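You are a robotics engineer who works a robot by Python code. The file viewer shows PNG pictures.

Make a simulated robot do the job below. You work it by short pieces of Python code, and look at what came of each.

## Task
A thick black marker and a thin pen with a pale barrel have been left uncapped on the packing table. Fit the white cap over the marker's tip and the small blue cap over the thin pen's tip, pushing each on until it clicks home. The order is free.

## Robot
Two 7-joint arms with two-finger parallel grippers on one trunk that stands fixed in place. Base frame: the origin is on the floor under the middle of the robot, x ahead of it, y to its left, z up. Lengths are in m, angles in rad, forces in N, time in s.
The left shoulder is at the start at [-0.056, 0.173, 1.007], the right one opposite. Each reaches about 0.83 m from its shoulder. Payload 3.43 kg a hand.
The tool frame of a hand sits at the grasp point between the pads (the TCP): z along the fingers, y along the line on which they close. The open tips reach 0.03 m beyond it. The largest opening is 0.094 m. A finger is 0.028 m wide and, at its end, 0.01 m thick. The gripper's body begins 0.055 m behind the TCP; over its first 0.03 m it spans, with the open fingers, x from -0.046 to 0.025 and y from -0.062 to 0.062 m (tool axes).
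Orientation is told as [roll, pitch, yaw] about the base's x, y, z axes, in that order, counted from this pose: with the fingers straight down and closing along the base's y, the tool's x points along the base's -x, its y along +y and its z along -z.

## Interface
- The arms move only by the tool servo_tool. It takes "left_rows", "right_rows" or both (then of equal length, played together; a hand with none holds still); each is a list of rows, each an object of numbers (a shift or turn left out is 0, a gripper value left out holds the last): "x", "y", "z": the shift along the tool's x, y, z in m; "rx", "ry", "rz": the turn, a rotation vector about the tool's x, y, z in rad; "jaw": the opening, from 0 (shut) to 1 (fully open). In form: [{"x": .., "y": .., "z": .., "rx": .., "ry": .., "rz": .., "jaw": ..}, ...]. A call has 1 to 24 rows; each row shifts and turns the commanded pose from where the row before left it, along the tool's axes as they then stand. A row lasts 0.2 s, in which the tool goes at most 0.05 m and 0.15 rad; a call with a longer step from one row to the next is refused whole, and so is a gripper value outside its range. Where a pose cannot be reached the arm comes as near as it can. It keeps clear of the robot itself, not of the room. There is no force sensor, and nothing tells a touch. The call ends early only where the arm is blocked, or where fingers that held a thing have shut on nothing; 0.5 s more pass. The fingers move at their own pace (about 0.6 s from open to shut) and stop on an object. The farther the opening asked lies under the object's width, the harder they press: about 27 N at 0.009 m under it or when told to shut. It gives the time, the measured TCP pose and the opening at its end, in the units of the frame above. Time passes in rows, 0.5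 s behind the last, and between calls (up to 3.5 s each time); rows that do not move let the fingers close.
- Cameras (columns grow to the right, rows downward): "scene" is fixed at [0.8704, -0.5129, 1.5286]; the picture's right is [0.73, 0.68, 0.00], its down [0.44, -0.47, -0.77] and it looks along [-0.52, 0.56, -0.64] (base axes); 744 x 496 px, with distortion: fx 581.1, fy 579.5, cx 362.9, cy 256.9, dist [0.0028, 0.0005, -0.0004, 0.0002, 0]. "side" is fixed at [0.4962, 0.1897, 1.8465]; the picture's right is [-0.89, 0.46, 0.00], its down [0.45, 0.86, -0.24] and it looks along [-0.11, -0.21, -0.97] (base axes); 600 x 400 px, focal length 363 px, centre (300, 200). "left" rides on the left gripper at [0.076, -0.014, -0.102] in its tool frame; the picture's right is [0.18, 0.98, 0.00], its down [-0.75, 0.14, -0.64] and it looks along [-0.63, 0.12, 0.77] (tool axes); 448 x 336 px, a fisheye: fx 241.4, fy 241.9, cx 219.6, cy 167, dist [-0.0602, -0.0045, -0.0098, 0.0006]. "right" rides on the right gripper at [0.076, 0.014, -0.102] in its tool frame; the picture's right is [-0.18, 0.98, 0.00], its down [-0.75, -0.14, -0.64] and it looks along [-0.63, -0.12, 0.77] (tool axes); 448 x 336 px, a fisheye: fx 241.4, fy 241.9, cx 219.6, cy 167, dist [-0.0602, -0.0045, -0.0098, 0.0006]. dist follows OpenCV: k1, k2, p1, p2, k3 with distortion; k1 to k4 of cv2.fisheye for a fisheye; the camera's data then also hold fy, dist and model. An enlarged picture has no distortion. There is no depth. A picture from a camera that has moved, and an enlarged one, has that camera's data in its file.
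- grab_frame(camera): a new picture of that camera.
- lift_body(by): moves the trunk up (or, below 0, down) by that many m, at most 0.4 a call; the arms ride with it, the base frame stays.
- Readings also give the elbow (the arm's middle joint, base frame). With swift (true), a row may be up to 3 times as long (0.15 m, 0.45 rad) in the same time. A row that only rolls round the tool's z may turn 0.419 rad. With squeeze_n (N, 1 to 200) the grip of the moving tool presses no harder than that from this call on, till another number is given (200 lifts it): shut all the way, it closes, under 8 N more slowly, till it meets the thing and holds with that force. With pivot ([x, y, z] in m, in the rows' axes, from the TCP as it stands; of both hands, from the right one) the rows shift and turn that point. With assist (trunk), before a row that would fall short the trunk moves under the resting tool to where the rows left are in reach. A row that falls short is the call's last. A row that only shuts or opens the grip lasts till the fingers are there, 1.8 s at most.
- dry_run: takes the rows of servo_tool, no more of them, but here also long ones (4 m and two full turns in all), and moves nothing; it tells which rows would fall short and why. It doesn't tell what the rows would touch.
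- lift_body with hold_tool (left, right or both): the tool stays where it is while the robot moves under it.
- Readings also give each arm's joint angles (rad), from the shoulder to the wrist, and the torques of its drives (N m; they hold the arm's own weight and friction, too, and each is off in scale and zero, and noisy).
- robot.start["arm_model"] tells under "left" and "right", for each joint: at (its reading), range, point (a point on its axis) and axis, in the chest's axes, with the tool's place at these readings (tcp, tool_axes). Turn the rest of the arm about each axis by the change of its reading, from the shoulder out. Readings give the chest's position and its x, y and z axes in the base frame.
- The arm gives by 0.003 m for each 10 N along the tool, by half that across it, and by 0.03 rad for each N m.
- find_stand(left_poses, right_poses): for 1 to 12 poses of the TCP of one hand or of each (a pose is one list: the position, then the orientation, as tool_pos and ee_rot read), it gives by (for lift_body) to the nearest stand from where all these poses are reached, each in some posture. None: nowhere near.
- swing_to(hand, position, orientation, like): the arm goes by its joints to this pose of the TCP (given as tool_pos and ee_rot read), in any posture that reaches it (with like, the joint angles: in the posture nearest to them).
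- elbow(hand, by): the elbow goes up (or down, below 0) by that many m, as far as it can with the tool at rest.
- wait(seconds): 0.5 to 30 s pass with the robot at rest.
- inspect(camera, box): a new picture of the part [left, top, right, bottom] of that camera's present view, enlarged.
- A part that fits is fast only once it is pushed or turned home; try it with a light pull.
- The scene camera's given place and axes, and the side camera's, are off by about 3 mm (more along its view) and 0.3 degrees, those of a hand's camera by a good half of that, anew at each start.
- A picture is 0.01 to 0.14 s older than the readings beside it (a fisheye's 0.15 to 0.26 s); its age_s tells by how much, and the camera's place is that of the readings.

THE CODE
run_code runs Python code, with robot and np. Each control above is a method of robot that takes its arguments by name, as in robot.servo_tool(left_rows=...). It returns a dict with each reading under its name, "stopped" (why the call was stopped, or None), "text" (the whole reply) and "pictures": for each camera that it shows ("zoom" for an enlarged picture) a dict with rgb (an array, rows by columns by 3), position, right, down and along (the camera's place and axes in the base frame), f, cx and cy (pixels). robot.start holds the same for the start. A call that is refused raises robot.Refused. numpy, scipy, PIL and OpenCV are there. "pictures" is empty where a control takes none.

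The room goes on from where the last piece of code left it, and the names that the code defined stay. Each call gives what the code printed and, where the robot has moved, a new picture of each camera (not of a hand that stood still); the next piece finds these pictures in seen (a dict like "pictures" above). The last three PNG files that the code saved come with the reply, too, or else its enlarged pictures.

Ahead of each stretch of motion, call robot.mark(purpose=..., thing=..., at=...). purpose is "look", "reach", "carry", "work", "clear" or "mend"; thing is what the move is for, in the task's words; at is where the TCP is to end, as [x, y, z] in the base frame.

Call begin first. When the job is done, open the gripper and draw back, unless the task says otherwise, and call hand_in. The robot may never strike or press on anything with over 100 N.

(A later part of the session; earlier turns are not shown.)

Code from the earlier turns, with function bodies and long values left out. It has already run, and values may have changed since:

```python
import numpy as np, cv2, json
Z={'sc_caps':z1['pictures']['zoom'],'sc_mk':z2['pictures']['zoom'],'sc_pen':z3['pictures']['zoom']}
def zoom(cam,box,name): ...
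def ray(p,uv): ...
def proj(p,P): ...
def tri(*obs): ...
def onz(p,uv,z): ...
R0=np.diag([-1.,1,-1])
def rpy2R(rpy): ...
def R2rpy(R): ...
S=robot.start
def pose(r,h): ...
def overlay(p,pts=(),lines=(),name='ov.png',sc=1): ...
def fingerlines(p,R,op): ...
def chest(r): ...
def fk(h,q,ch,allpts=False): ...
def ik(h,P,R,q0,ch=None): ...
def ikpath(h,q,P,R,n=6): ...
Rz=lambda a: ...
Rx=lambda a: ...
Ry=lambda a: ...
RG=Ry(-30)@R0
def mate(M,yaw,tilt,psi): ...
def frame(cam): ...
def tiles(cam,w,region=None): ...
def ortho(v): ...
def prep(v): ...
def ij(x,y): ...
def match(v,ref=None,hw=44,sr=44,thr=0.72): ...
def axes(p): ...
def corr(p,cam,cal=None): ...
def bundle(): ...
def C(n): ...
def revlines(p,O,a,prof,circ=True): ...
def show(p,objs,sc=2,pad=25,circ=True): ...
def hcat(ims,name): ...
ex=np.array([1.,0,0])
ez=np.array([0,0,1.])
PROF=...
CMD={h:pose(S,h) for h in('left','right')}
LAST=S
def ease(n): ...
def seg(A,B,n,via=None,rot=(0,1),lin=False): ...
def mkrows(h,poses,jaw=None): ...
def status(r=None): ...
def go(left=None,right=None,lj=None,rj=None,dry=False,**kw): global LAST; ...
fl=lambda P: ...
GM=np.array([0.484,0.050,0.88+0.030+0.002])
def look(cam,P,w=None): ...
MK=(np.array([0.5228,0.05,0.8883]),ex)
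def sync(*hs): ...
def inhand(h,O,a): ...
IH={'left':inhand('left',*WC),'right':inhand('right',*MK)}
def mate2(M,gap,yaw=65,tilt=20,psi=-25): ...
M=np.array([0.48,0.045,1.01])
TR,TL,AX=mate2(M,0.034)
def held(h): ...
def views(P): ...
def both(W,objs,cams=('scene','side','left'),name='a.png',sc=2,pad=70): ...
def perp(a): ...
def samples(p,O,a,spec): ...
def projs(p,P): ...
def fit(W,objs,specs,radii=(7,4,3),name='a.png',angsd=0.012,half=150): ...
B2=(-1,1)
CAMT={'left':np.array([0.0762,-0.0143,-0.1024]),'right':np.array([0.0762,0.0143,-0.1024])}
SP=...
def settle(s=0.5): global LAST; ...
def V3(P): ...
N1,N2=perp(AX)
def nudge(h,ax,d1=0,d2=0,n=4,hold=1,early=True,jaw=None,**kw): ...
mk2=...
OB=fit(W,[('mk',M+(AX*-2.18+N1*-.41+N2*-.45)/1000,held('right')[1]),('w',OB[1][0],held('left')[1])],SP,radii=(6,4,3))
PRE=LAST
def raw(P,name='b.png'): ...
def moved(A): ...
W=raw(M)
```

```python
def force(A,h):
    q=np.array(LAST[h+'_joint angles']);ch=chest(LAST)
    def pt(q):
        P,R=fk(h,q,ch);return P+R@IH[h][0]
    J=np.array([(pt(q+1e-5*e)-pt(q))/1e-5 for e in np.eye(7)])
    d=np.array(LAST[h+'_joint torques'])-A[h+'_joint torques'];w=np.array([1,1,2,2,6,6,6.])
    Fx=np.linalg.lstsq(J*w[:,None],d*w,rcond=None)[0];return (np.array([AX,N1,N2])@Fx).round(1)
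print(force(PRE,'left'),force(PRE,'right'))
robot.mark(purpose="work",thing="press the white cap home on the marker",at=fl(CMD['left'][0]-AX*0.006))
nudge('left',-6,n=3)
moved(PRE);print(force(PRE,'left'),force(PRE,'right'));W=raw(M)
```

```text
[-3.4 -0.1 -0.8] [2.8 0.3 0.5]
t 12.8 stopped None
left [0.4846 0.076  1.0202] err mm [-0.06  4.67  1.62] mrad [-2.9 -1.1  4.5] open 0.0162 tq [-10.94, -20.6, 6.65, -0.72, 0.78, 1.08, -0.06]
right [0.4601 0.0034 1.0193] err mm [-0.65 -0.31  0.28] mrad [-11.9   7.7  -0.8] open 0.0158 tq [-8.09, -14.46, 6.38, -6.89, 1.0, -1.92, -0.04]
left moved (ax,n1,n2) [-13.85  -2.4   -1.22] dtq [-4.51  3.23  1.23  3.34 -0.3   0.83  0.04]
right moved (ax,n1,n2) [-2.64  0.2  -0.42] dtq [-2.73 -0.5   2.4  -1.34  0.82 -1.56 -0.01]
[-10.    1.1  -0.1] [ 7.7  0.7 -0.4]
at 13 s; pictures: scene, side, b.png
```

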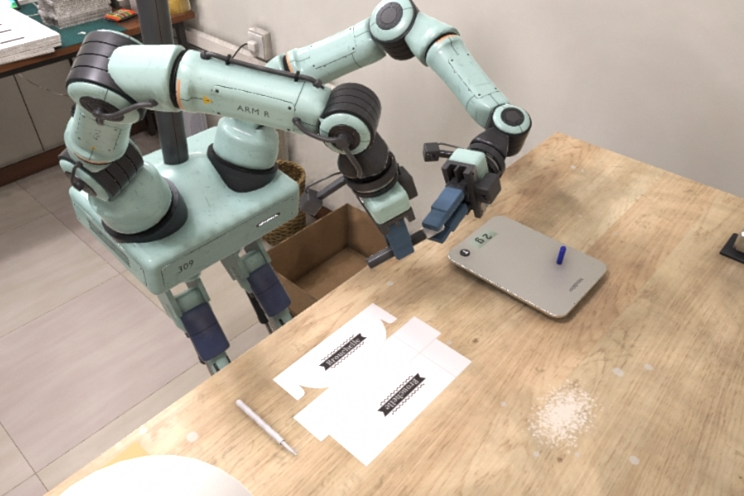

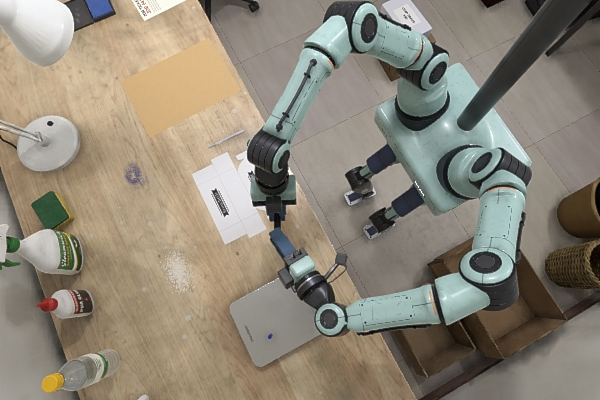

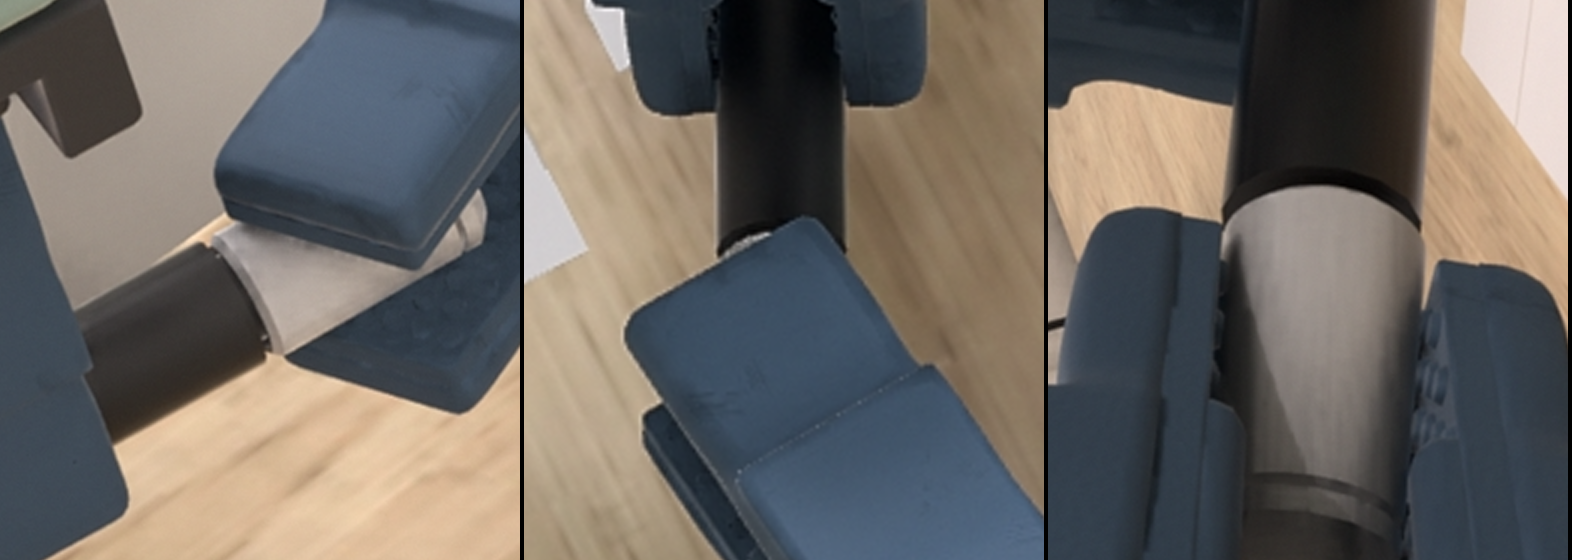

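```python
robot.mark(purpose="work",thing="press the white cap home on the marker",at=fl(CMD['left'][0]-AX*0.008))
nudge('left',-8,n=3)
moved(PRE);print(force(PRE,'left'),force(PRE,'right'));W=raw(M-AX*0.005)
```

```text
t 13.8 stopped None
left [0.4829 0.0713 1.0188] err mm [1.41 6.78 2.96] mrad [-2.7 -4.1 14.5] open 0.0162 tq [-15.37, -17.9, 7.82, 2.18, 0.3, 1.97, -0.13]
right [ 0.4593 -0.0009  1.0175] err mm [-1.45 -4.61 -1.52] mrad [-11.3  11.5   7.5] open 0.0158 tq [-10.37, -14.71, 8.55, -8.84, 1.66, -3.57, 0.13]
left moved (ax,n1,n2) [-19.01  -1.96  -0.83] dtq [-8.94  5.93  2.4   6.24 -0.78  1.72 -0.03]
right moved (ax,n1,n2) [-7.23  1.3  -0.66] dtq [-5.01 -0.75  4.57 -3.29  1.48 -3.21  0.16]
[-18.9   1.4  -0.3] [15.4  2.5 -0.6]
at 14 s; pictures: scene, left, side, b.png
```

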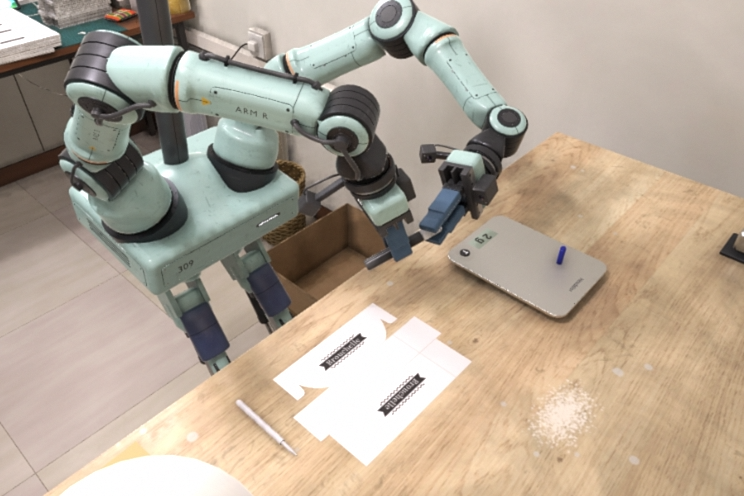

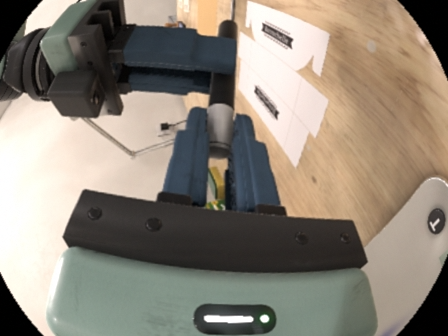

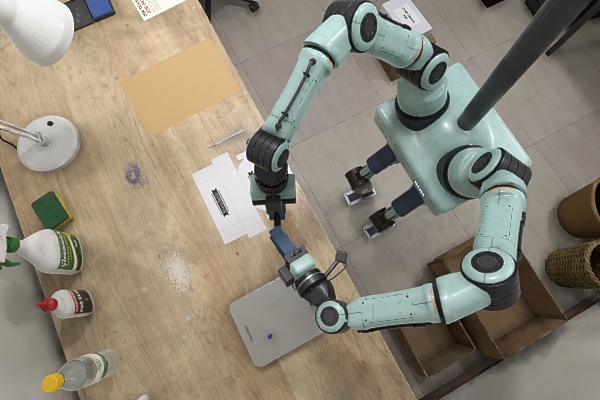

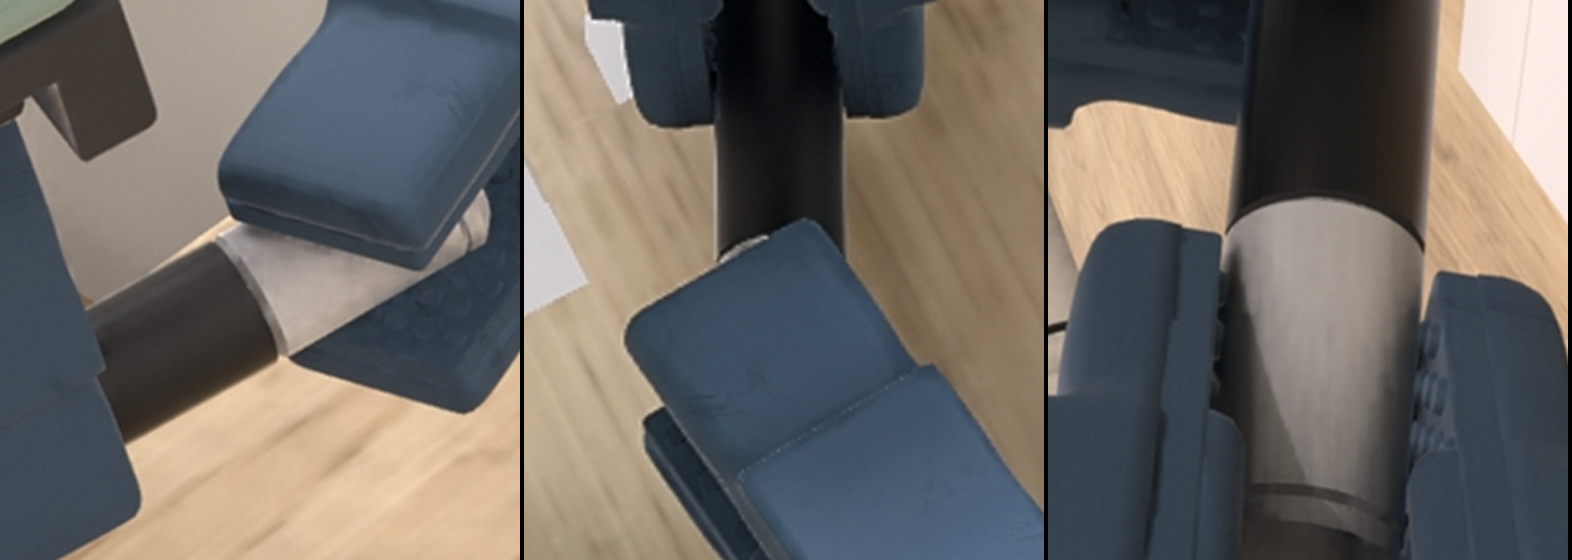

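```python
def close(P,name='b.png'):
    ims=[look('scene',P,45)['rgb'],look('left',P,50)['rgb']];hcat(ims,name);return ims
J0=held('left')[0];cl=close(J0)
```

```text
at 14 s; pictures: b.png
```

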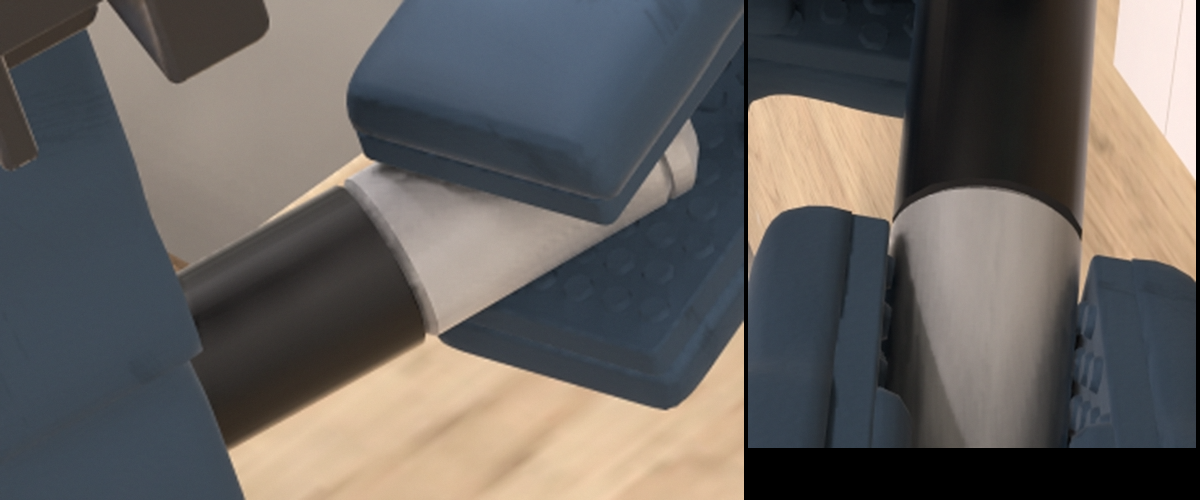

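```python
def lgap():
    p=robot.inspect(camera='left',box=[184,72,258,146])['pictures']['zoom'];return p['rgb']
g0=lgap()
robot.mark(purpose="work",thing="press the white cap home on the marker",at=fl(CMD['left'][0]-AX*0.005))
nudge('left',-5,n=2)
moved(PRE);print(force(PRE,'left'),force(PRE,'right'));g1=lgap()
up=lambda g:cv2.resize((255*(g[150:260,110:340]/255.)**0.6).astype(np.uint8),None,fx=3,fy=3,interpolation=cv2.INTER_CUBIC)
hcat([up(g0),up(g1)],'a.png');cl=close(held('left')[0])
```

```text
t 14.6 stopped None
left [0.4825 0.0701 1.0168] err mm [3.   9.84 2.68] mrad [-4.7 -3.3 20.2] open 0.0162 tq [-17.98, -15.62, 8.28, 4.83, -0.2, 2.45, -0.14]
right [ 0.4573 -0.0037  1.0164] err mm [-3.45 -7.41 -2.62] mrad [-19.9  14.4   7.2] open 0.0158 tq [-12.14, -15.31, 10.29, -10.16, 2.2, -4.77, 0.21]
left moved (ax,n1,n2) [-20.88  -1.81  -2.28] dtq [-11.55   8.21   2.86   8.89  -1.28   2.2   -0.04]
right moved (ax,n1,n2) [-10.79   0.67  -0.53] dtq [-6.78 -1.35  6.31 -4.61  2.02 -4.41  0.24]
[-26.    2.1  -1.6] [21.   3.5 -0.4]
at 15 s; pictures: scene, side, a.png, b.png
```

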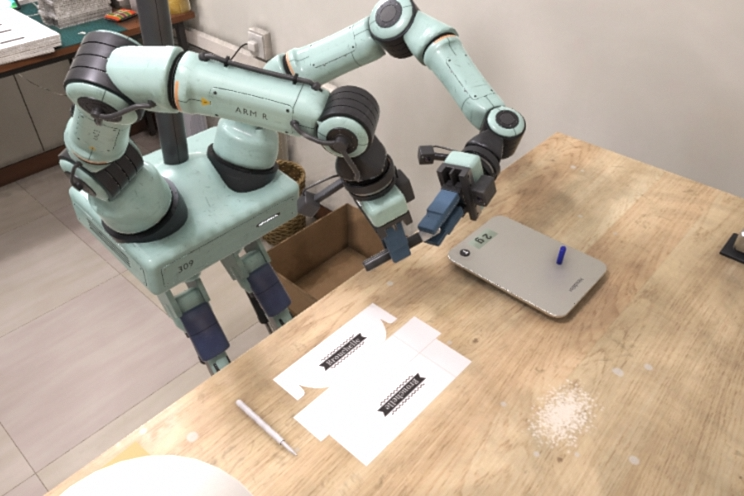

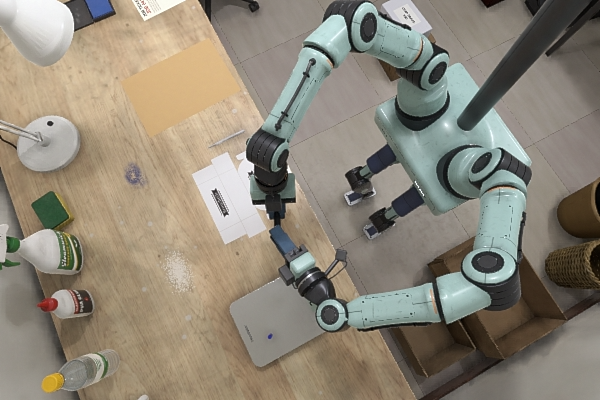

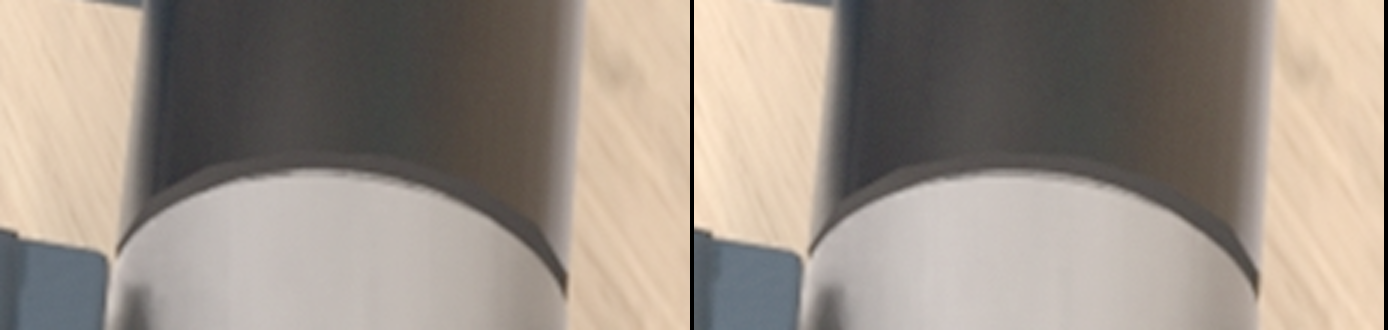

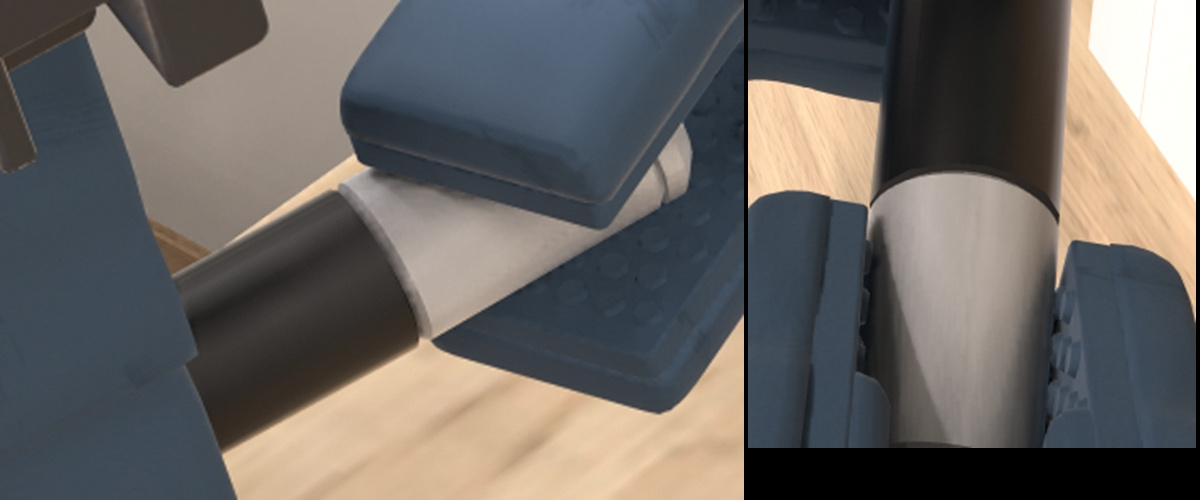

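```python
robot.mark(purpose="work",thing="light pull to check the white cap",at=fl(CMD['left'][0]+AX*0.0215))
nudge('left',21.5,n=5)
moved(PRE);print(force(PRE,'left'),force(PRE,'right'));g2=lgap()
hcat([up(g1),up(g2)],'a.png');cl=close(held('left')[0])
```

```text
t 15.9 stopped None
left [0.4864 0.0776 1.0217] err mm [-1.64 -0.96  0.21] mrad [-4.9 -1.3 -0.8] open 0.0162 tq [-4.77, -21.02, 4.22, -4.21, 0.59, 0.36, -0.06]
right [0.4593 0.0045 1.0186] err mm [-1.45  0.79 -0.42] mrad [ 1.   4.7 -1.8] open 0.0158 tq [-5.5, -14.84, 3.79, -6.83, 0.04, -0.43, -0.02]
left moved (ax,n1,n2) [-11.26  -1.45  -0.57] dtq [ 1.66  2.81 -1.2  -0.15 -0.49  0.11  0.04]
right moved (ax,n1,n2) [-2.26 -0.99 -1.3 ] dtq [-0.14 -0.88 -0.19 -1.28 -0.14 -0.07  0.01]
[ 0.7 -1.7 -2.2] [-0.5  0.9  2.6]
at 16 s; pictures: scene, right, left, side, a.png, b.png
```

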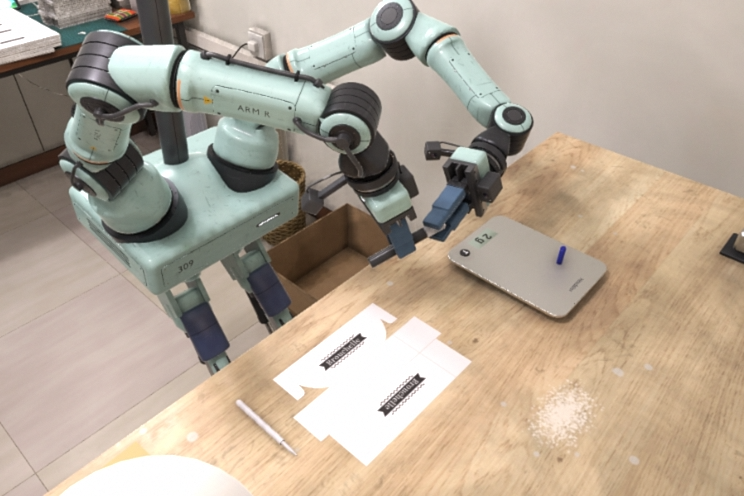

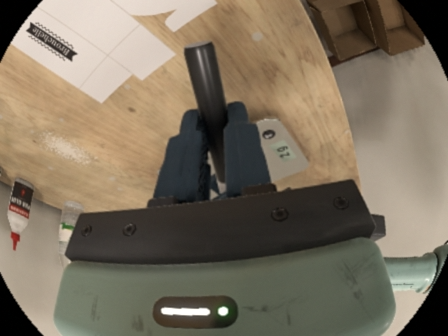

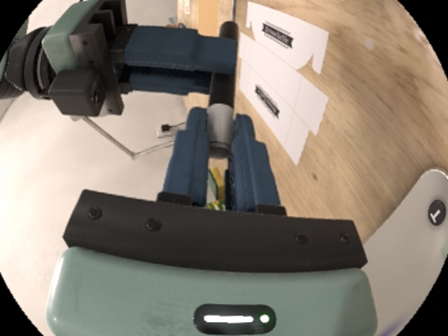

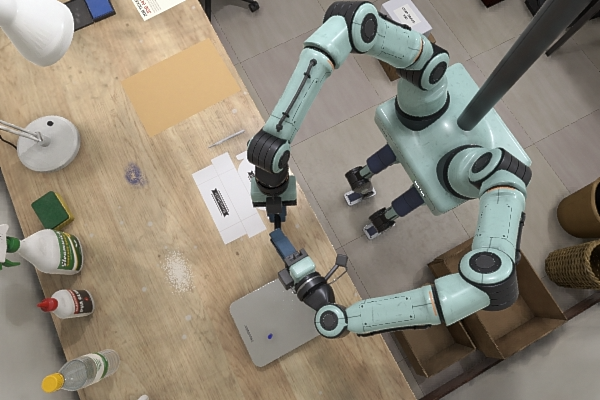

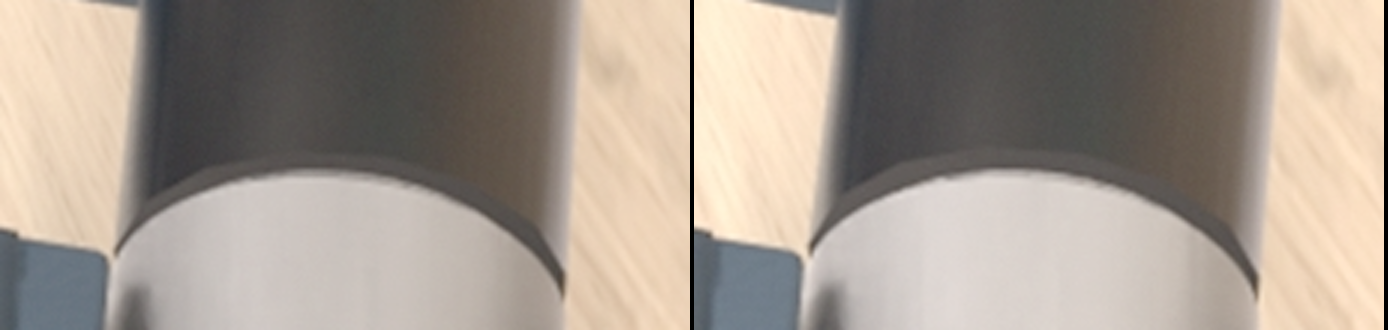

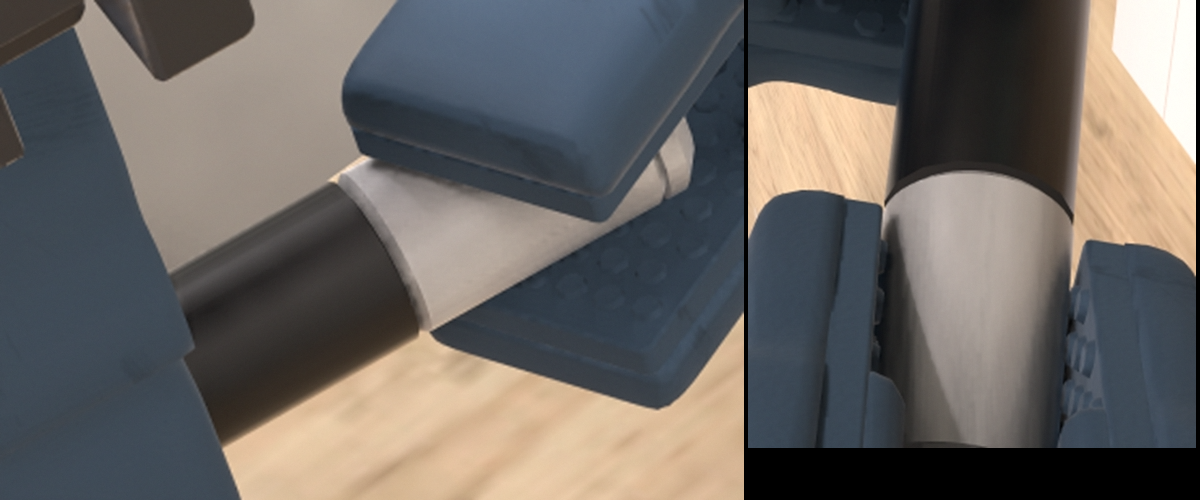

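```python
robot.mark(purpose="work",thing="light pull to check the white cap",at=fl(CMD['left'][0]+AX*0.003))
nudge('left',3,0.4,1.0,n=2,early=False)
moved(PRE);print(force(PRE,'left'),force(PRE,'right'));g3=lgap()
hcat([up(g2),up(g3)],'a.png');cl=close(held('left')[0])
```

```text
t 16.6 stopped None
left [0.4874 0.0788 1.0231] err mm [-2.05 -1.84 -0.36] mrad [-2.9 -1.1 -5.5] open 0.0162 tq [-3.83, -22.58, 3.68, -5.85, 0.77, -0.03, 0.0]
right [0.4609 0.0059 1.0204] err mm [0.15 2.19 1.38] mrad [ 2.   2.2 -0.4] open 0.0158 tq [-4.26, -14.89, 2.78, -5.89, -0.26, 0.25, -0.06]
left moved (ax,n1,n2) [-9.36 -1.05  0.23] dtq [ 2.6   1.25 -1.74 -1.79 -0.31 -0.28  0.1 ]
right moved (ax,n1,n2) [ 0.19 -0.13 -0.28] dtq [ 1.1  -0.93 -1.2  -0.34 -0.44  0.61 -0.03]
[ 4.8 -1.7 -2. ] [-3.8  0.3  2.5]
at 17 s; pictures: scene, side, a.png, b.png
```

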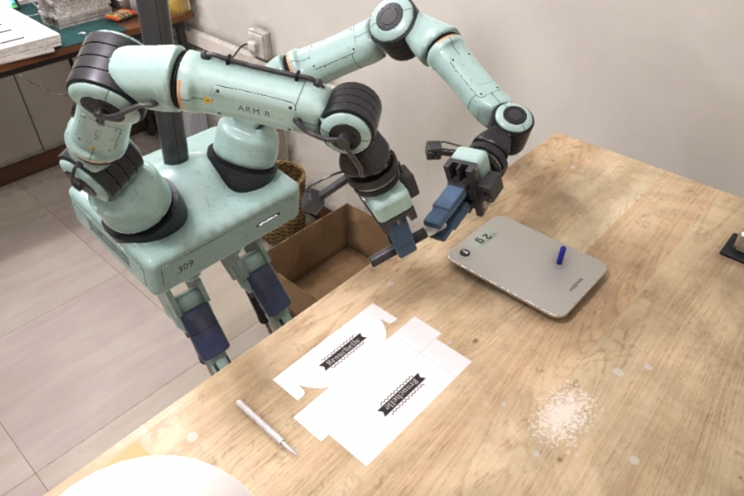

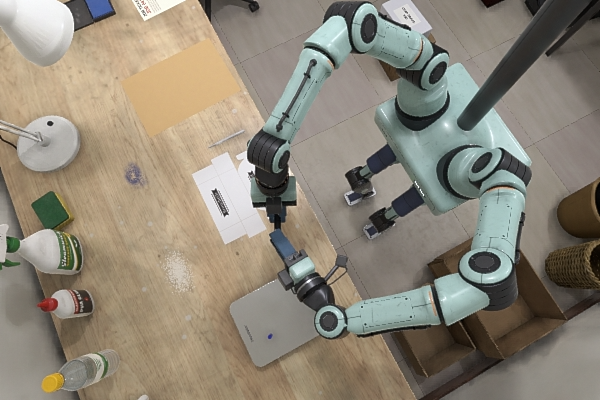

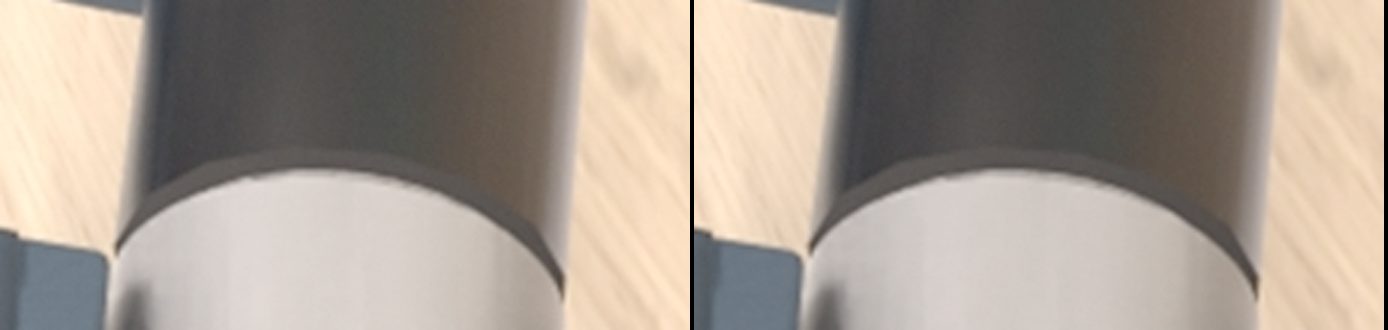

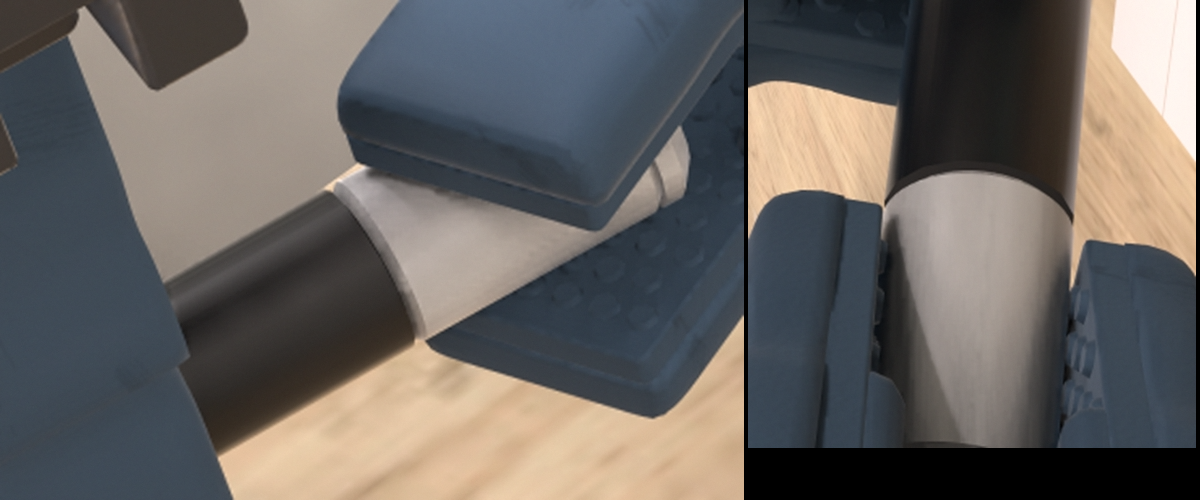

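```python
BC=(np.array([0.6098,0.25,0.8987]),ez)
GB=BC[0]+[0,0,0.026]-RG[:,2]*0.018
PB=GB+[-0.005,0,0.042]
Lp=seg(CMD['left'],(PB,RG),18,via=[CMD['left'][0]+AX*0.09,PB+[-0.01,0,0.07]],rot=(0.14,0.95));Lp+=[Lp[-1]]*3
PM=GM+[0,0,0.0008]
Rp=[CMD['right']]*5+seg(CMD['right'],(PM,R0),15,via=[PM+[0,0,0.06]],rot=(0,0.85));Rp+=[Rp[-1]]
for (pl_,rl_),(pr_,rr_) in list(zip(Lp,Rp))[:19]:
    tip=pr_+rr_@(IH['right'][0]+IH['right'][1]*0.029)
    print(tip,rl_.T@(tip-pl_),pl_+rl_@np.array([.014,.03,.03]))
t=robot.dry_run(left_rows=mkrows('left',Lp),right_rows=mkrows('right',Rp))['text'];print(t)
if t.startswith('every row'):
    robot.mark(purpose="clear",thing="white cap",at=fl(CMD['left'][0]))
    go([CMD['left']],lj={0:0.42})
    robot.mark(purpose="carry",thing="capped marker back to the table (left hand goes on to the blue cap)",at=fl(PM))
    go(Lp,Rp)
```

```text
[0.4915 0.0697 1.0199] [0.0017 0.0002 0.0158] [0.4853 0.0647 0.9856]
[0.4915 0.0697 1.0199] [ 0.0056 -0.      0.0224] [0.4884 0.0713 0.988 ]
[0.4915 0.0697 1.0199] [ 0.0109 -0.0006  0.031 ] [0.4927 0.08   0.991 ]
[0.4915 0.0697 1.0199] [ 0.0175 -0.0024  0.0413] [0.4984 0.0911 0.9938]
[0.4915 0.0697 1.0199] [ 0.026  -0.0098  0.0518] [0.5061 0.1068 0.9952]
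[0.4948 0.0707 1.0171] [ 0.033  -0.0178  0.0625] [0.5148 0.1243 0.9964]
[0.5003 0.0721 1.0122] [ 0.0395 -0.0279  0.0729] [0.5242 0.1432 0.9973]
[0.5072 0.0736 1.0055] [ 0.0456 -0.0409  0.0825] [0.5341 0.163  0.9978]
[0.515  0.0746 0.9971] [ 0.0516 -0.0571  0.0904] [0.5444 0.1832 0.9976]
[0.5232 0.0748 0.9872] [ 0.0574 -0.0765  0.0956] [0.5546 0.2031 0.9965]
[0.5311 0.0739 0.976 ] [ 0.0629 -0.0985  0.0972] [0.5646 0.2222 0.994 ]
[0.5381 0.0718 0.9639] [ 0.0679 -0.122   0.0943] [0.5739 0.2396 0.99  ]
[0.5439 0.0683 0.9511] [ 0.0718 -0.1451  0.0867] [0.5822 0.2545 0.9842]
[0.5481 0.0638 0.9382] [ 0.0743 -0.1659  0.0753] [0.5888 0.2661 0.9768]
[0.5508 0.0584 0.9257] [ 0.0755 -0.1829  0.0623] [0.5934 0.274  0.9688]
[0.552  0.0527 0.9141] [ 0.0762 -0.1959  0.05  ] [0.5963 0.2788 0.9613]
[0.5523 0.0492 0.9043] [ 0.0783 -0.2007  0.0502] [0.5979 0.2799 0.954 ]
[0.5526 0.0498 0.8973] [ 0.0799 -0.2002  0.052 ] [0.5987 0.28   0.9493]
[0.5527 0.05   0.892 ] [ 0.0825 -0.2     0.0567] [0.5987 0.28   0.9493]
every row is in reach
t 17.2 stopped None
left [0.4883 0.0812 1.0235] err mm [-1.15  0.56  0.04] mrad [-2.9 -1.1 -5.5] open 0.0391 tq [-7.02, -22.24, 5.47, -4.67, 1.01, 0.39, -0.02]
right [0.4611 0.0045 1.0209] err mm [0.35 0.79 1.88] mrad [ 3.1 -0.4  0.9] open 0.0158 tq [-5.27, -14.08, 4.11, -5.53, 0.2, -0.31, -0.04]
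t 21.7 stopped None
left [0.5938 0.25   0.9824] err mm [-2.    0.    0.11] mrad [-1.7 -5.4  1. ] open 0.0391 tq [-7.66, -24.04, 2.36, -6.21, 0.02, -0.31, -0.08]
right [0.4832 0.052  0.9148] err mm [-0.8  2.   2. ] mrad [1. 1. 3.] open 0.0158 tq [-6.62, -16.49, 2.0, -5.59, -0.02, -0.11, -0.01]
at 22 s; pictures: scene, right, left, side
```

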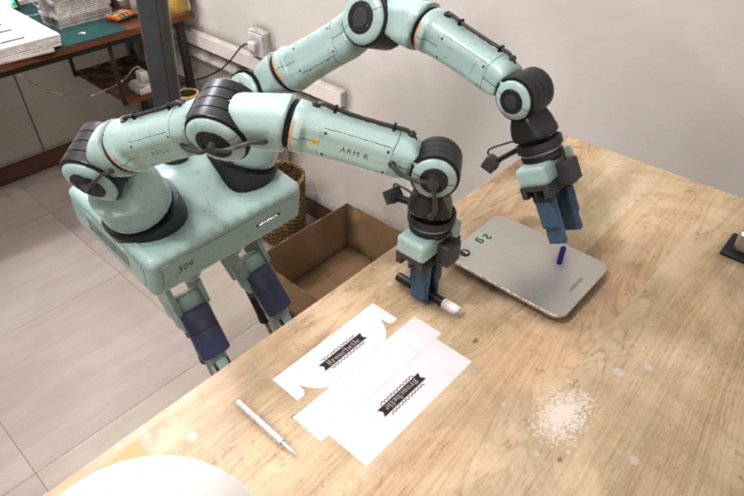

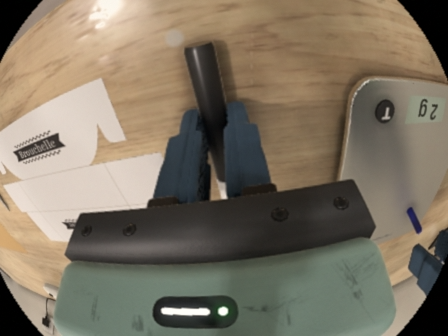

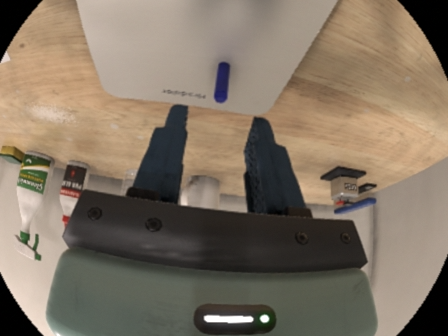

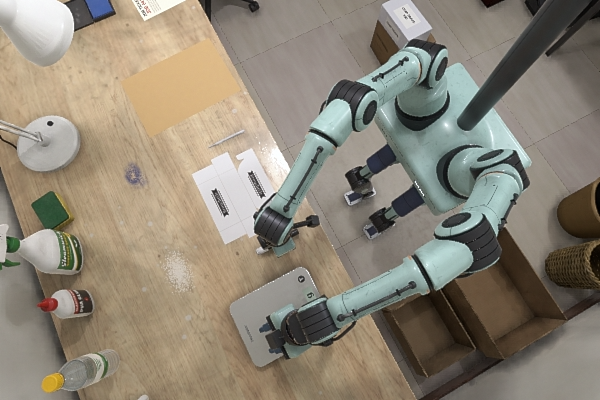

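```python
d=look('scene',[0.495,0.05,0.895]);e=look('scene',LAST['left_tool_pos']+np.array([0.01,0,-0.04]))
hcat([overlay(d,lines=revlines(d,*MK,PROF['mk'][:2])+revlines(d,MK[0]+ex*0.0005,ex,PROF['w']),name=None,sc=2)],'a.png')
b=look('left',BC[0]+[0,0,0.017])
hcat([overlay(e,lines=fingerlines(*pose(LAST,'left'),.0391+.0014)+revlines(e,*BC,PROF['b']),name=None,sc=1.5),show(b,[('b',*BC)],sc=2,pad=60)],'b.png')
def toolview(h,box):
    p=robot.inspect(camera=h,box=box)['pictures']['zoom'];q=dict(p);s=1 if h=='left' else -1
    q['position']=CAMT[h];al=np.array([-0.6304,0.1182*s,0.7672]);rt=np.array([0.1843*s,0.9829,0]);q['along']=al;q['right']=rt;q['down']=np.cross(al,rt)
    return q
# true camera pose in tool frame, from the finger-corner fit at the start
CT={}
for h,n,(P,R) in(('left','l_f1',pose(S,'left')),('right','r_f1',pose(S,'right'))):
    q=corr(Z[n],h);CT[h]={'position':R.T@(q['position']-P),**{k:R.T@q[k] for k in('right','down','along')}}
def tv(h,box): return {**robot.inspect(camera=h,box=box)['pictures']['zoom'],**CT[h]}
p=tv('left',[150,45,290,185]);P,R=pose(LAST,'left')
overlay(p,lines=fingerlines(np.zeros(3),np.eye(3),.0391+.0014)+revlines(p,R.T@(BC[0]-P),R.T@ez,PROF['b']),name='c.png',sc=2);print(R.T@(BC[0]-P))
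```

```text
[0.0284 0.0001 0.0803]
at 22 s; pictures: a.png, b.png, c.png
```

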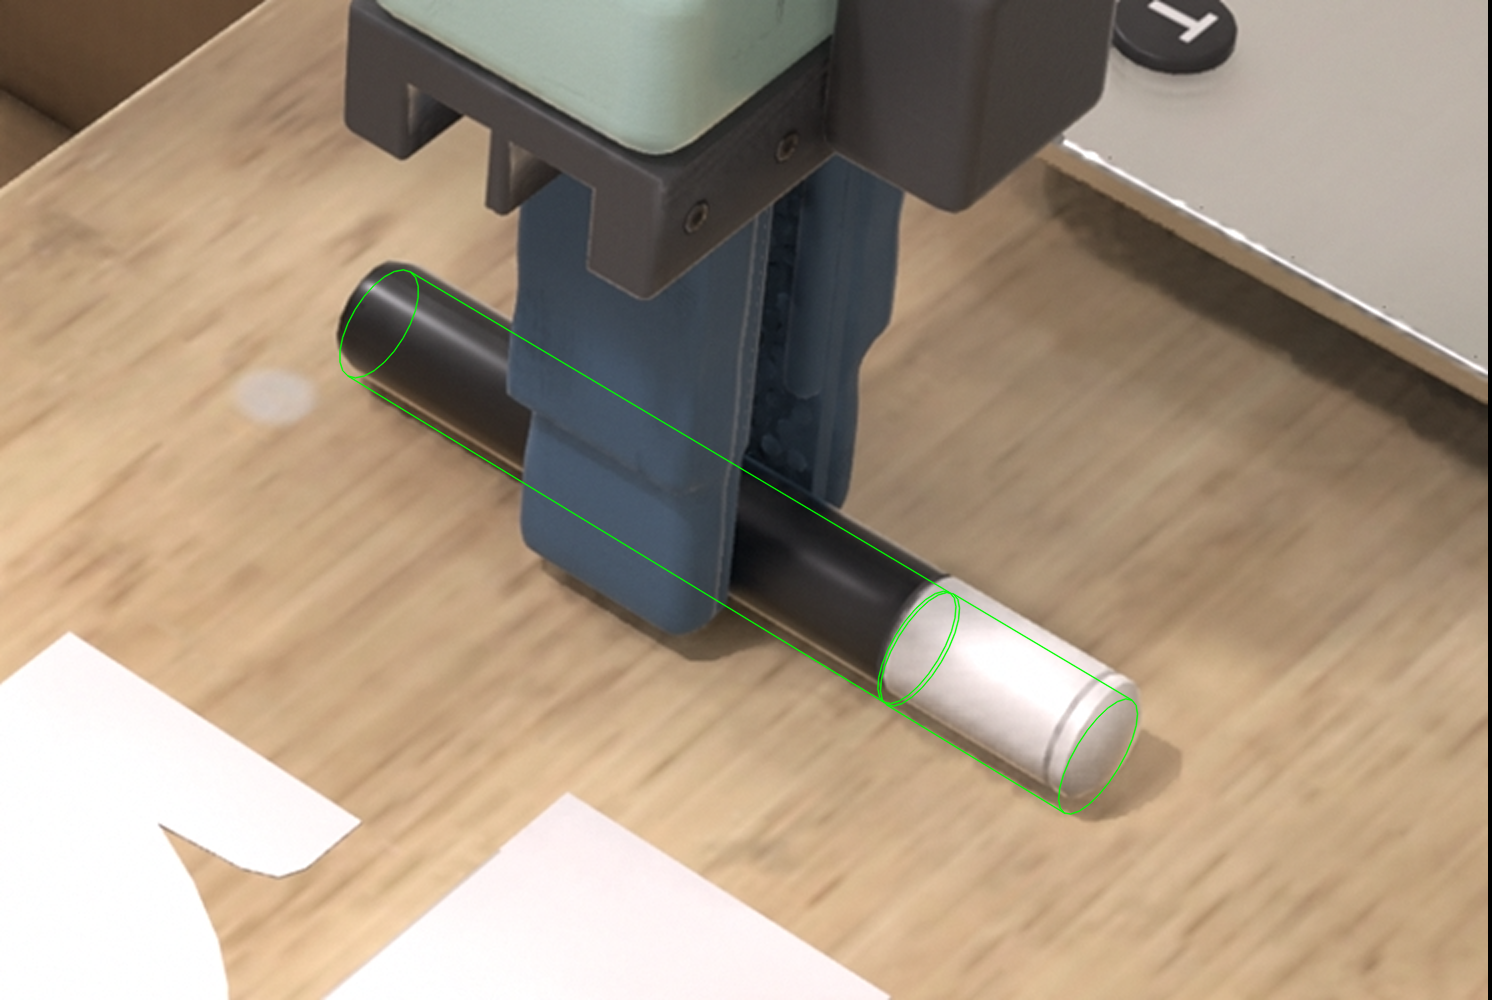

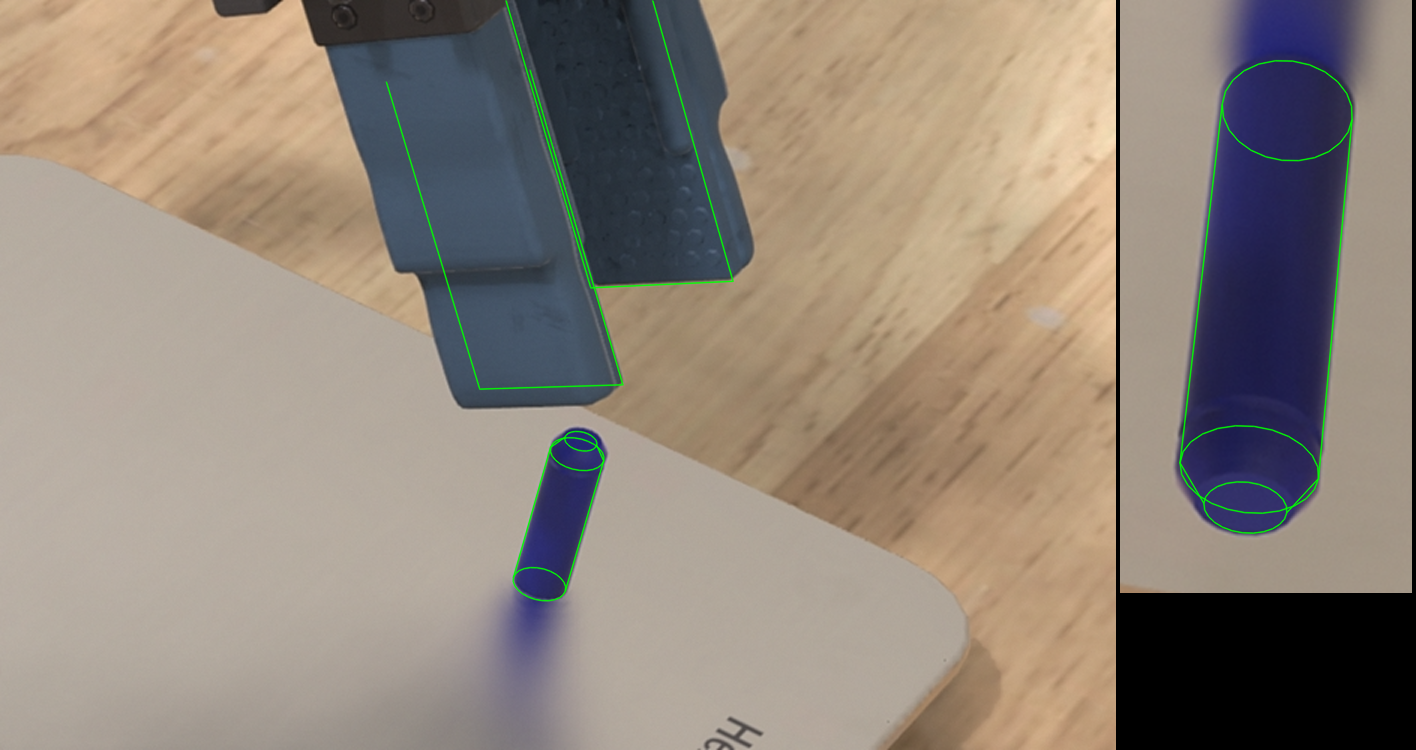

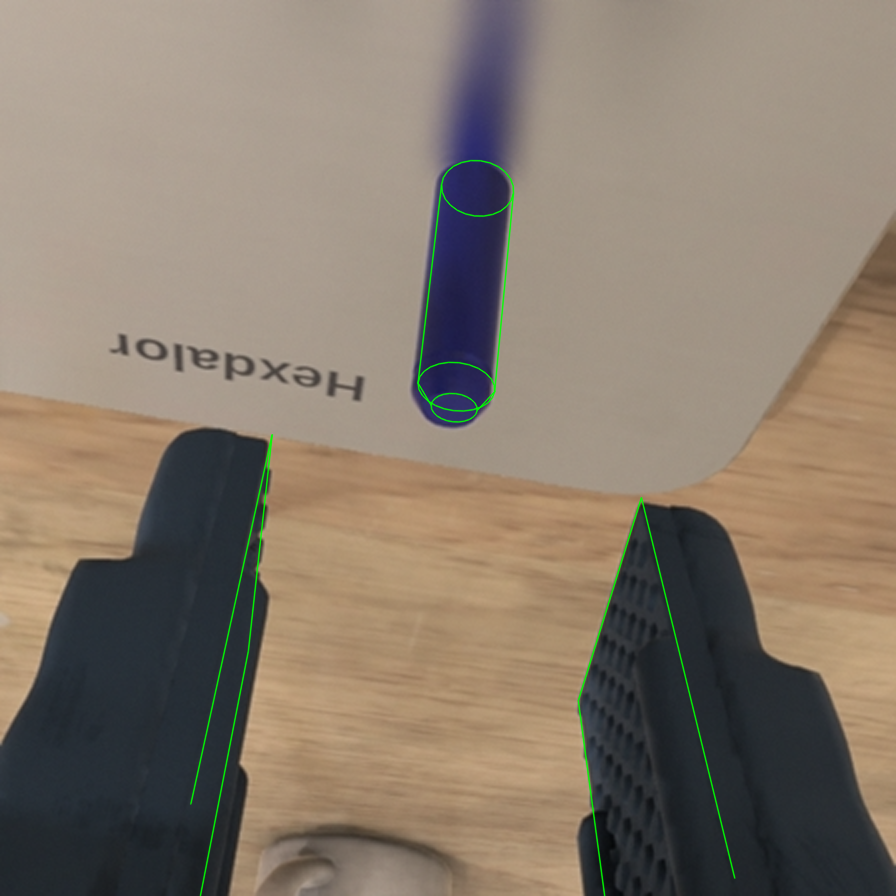

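```python
PEN=(np.array([0.5215,-0.2798,0.8841]),ex)
GP=np.array([0.486,-0.2798,0.88+0.030+0.0006])
robot.mark(purpose="carry",thing="set the capped marker on the table",at=fl(PM-[0,0,0.002]))
go(right=[(PM-[0,0,0.002],R0)]*3,rj={2:0.40})
Rp=seg(CMD['right'],(GP+[0,0,0.022],R0),14,via=[PM+[0,0,0.09],PM+[0,-0.02,0.06],GP+[0,0,0.10]]);Rp+=[Rp[-1]]
print(np.array([p for p,_ in Rp]))
Lp=[CMD['left']]*7+seg(CMD['left'],(GB+[0.001,-0.0002,0],RG),6);Lp+=[Lp[-1]]*2
robot.mark(purpose="reach",thing="thin pen (right hand) and blue cap (left hand)",at=fl(GP))
go(Lp,Rp,{8:0.3},{8:0.3})
def handcheck():
    ims=[]
    for h,k,ob,box in(('left','b',BC,[150,55,290,195]),('right','pen',PEN,[130,25,310,205])):
        p=tv(h,box);P,R=pose(LAST,h)
        ims.append(overlay(p,lines=fingerlines(np.zeros(3),np.eye(3),LAST[h+'_opening']+.0014)+revlines(p,R.T@(ob[0]-P),R.T@ob[1],PROF[k]),name=None,sc=2));print(h,R.T@(ob[0]-P))
    hcat(ims,'a.png')
    d=look('scene',PEN[0]-[0.03,0,-0.01],150);e=look('scene',BC[0]+[0,0,0.02])
    hcat([overlay(e,lines=fingerlines(*pose(LAST,'left'),LAST['left_opening']+.0014)+revlines(e,*BC,PROF['b']),name=None),overlay(d,lines=fingerlines(*pose(LAST,'right'),LAST['right_opening']+.0014)+revlines(d,*PEN,PROF['pen']),name=None)],'b.png')
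PROF['b']=[(0,.0048),(.0315,.0048),(.0348,.0028)]
handcheck()
```

```text
t 22.5 stopped None
left [0.5937 0.25   0.9825] err mm [-2.1   0.    0.21] mrad [-3.5 -5.4 -0. ] open 0.0391 tq [-7.64, -23.47, 2.18, -6.58, 0.0, -0.34, -0.03]
right [0.484  0.0493 0.9117] err mm [ 0.  -0.7  0.9] mrad [ 3.  1. -3.] open 0.0373 tq [-6.82, -16.34, 1.91, -5.97, 0.0, -0.01, 0.0]
[[ 0.484   0.0498  0.9221]
 [ 0.484   0.0478  0.9411]
 [ 0.4841  0.0355  0.9629]
 [ 0.4842  0.0079  0.9755]
 [ 0.4844 -0.0262  0.9811]
 [ 0.4846 -0.0632  0.9835]
 [ 0.4849 -0.1016  0.9839]
 [ 0.4851 -0.14    0.9827]
 [ 0.4853 -0.1771  0.9798]
 [ 0.4856 -0.2112  0.9749]
 [ 0.4858 -0.241   0.9676]
 [ 0.4859 -0.2642  0.9571]
 [ 0.486  -0.2772  0.9435]
 [ 0.486  -0.2798  0.9326]
 [ 0.486  -0.2798  0.9326]]
t 25.8 stopped None
left [0.599  0.251  0.9409] err mm [-2.8   1.2   0.61] mrad [-3.4 -5.4  2. ] open 0.028 tq [-7.79, -24.19, 2.33, -6.31, 0.01, -0.37, -0.03]
right [ 0.4857 -0.2797  0.9357] err mm [-0.3  0.1  3.1] mrad [ 4.  1. -3.] open 0.0286 tq [-4.79, -14.96, 1.86, -6.13, -0.02, -0.1, -0.07]
left [ 0.012  -0.0009  0.0419]
right [-0.0359 -0.0002  0.0516]
at 26 s; pictures: scene, right, left, side, a.png, b.png
```

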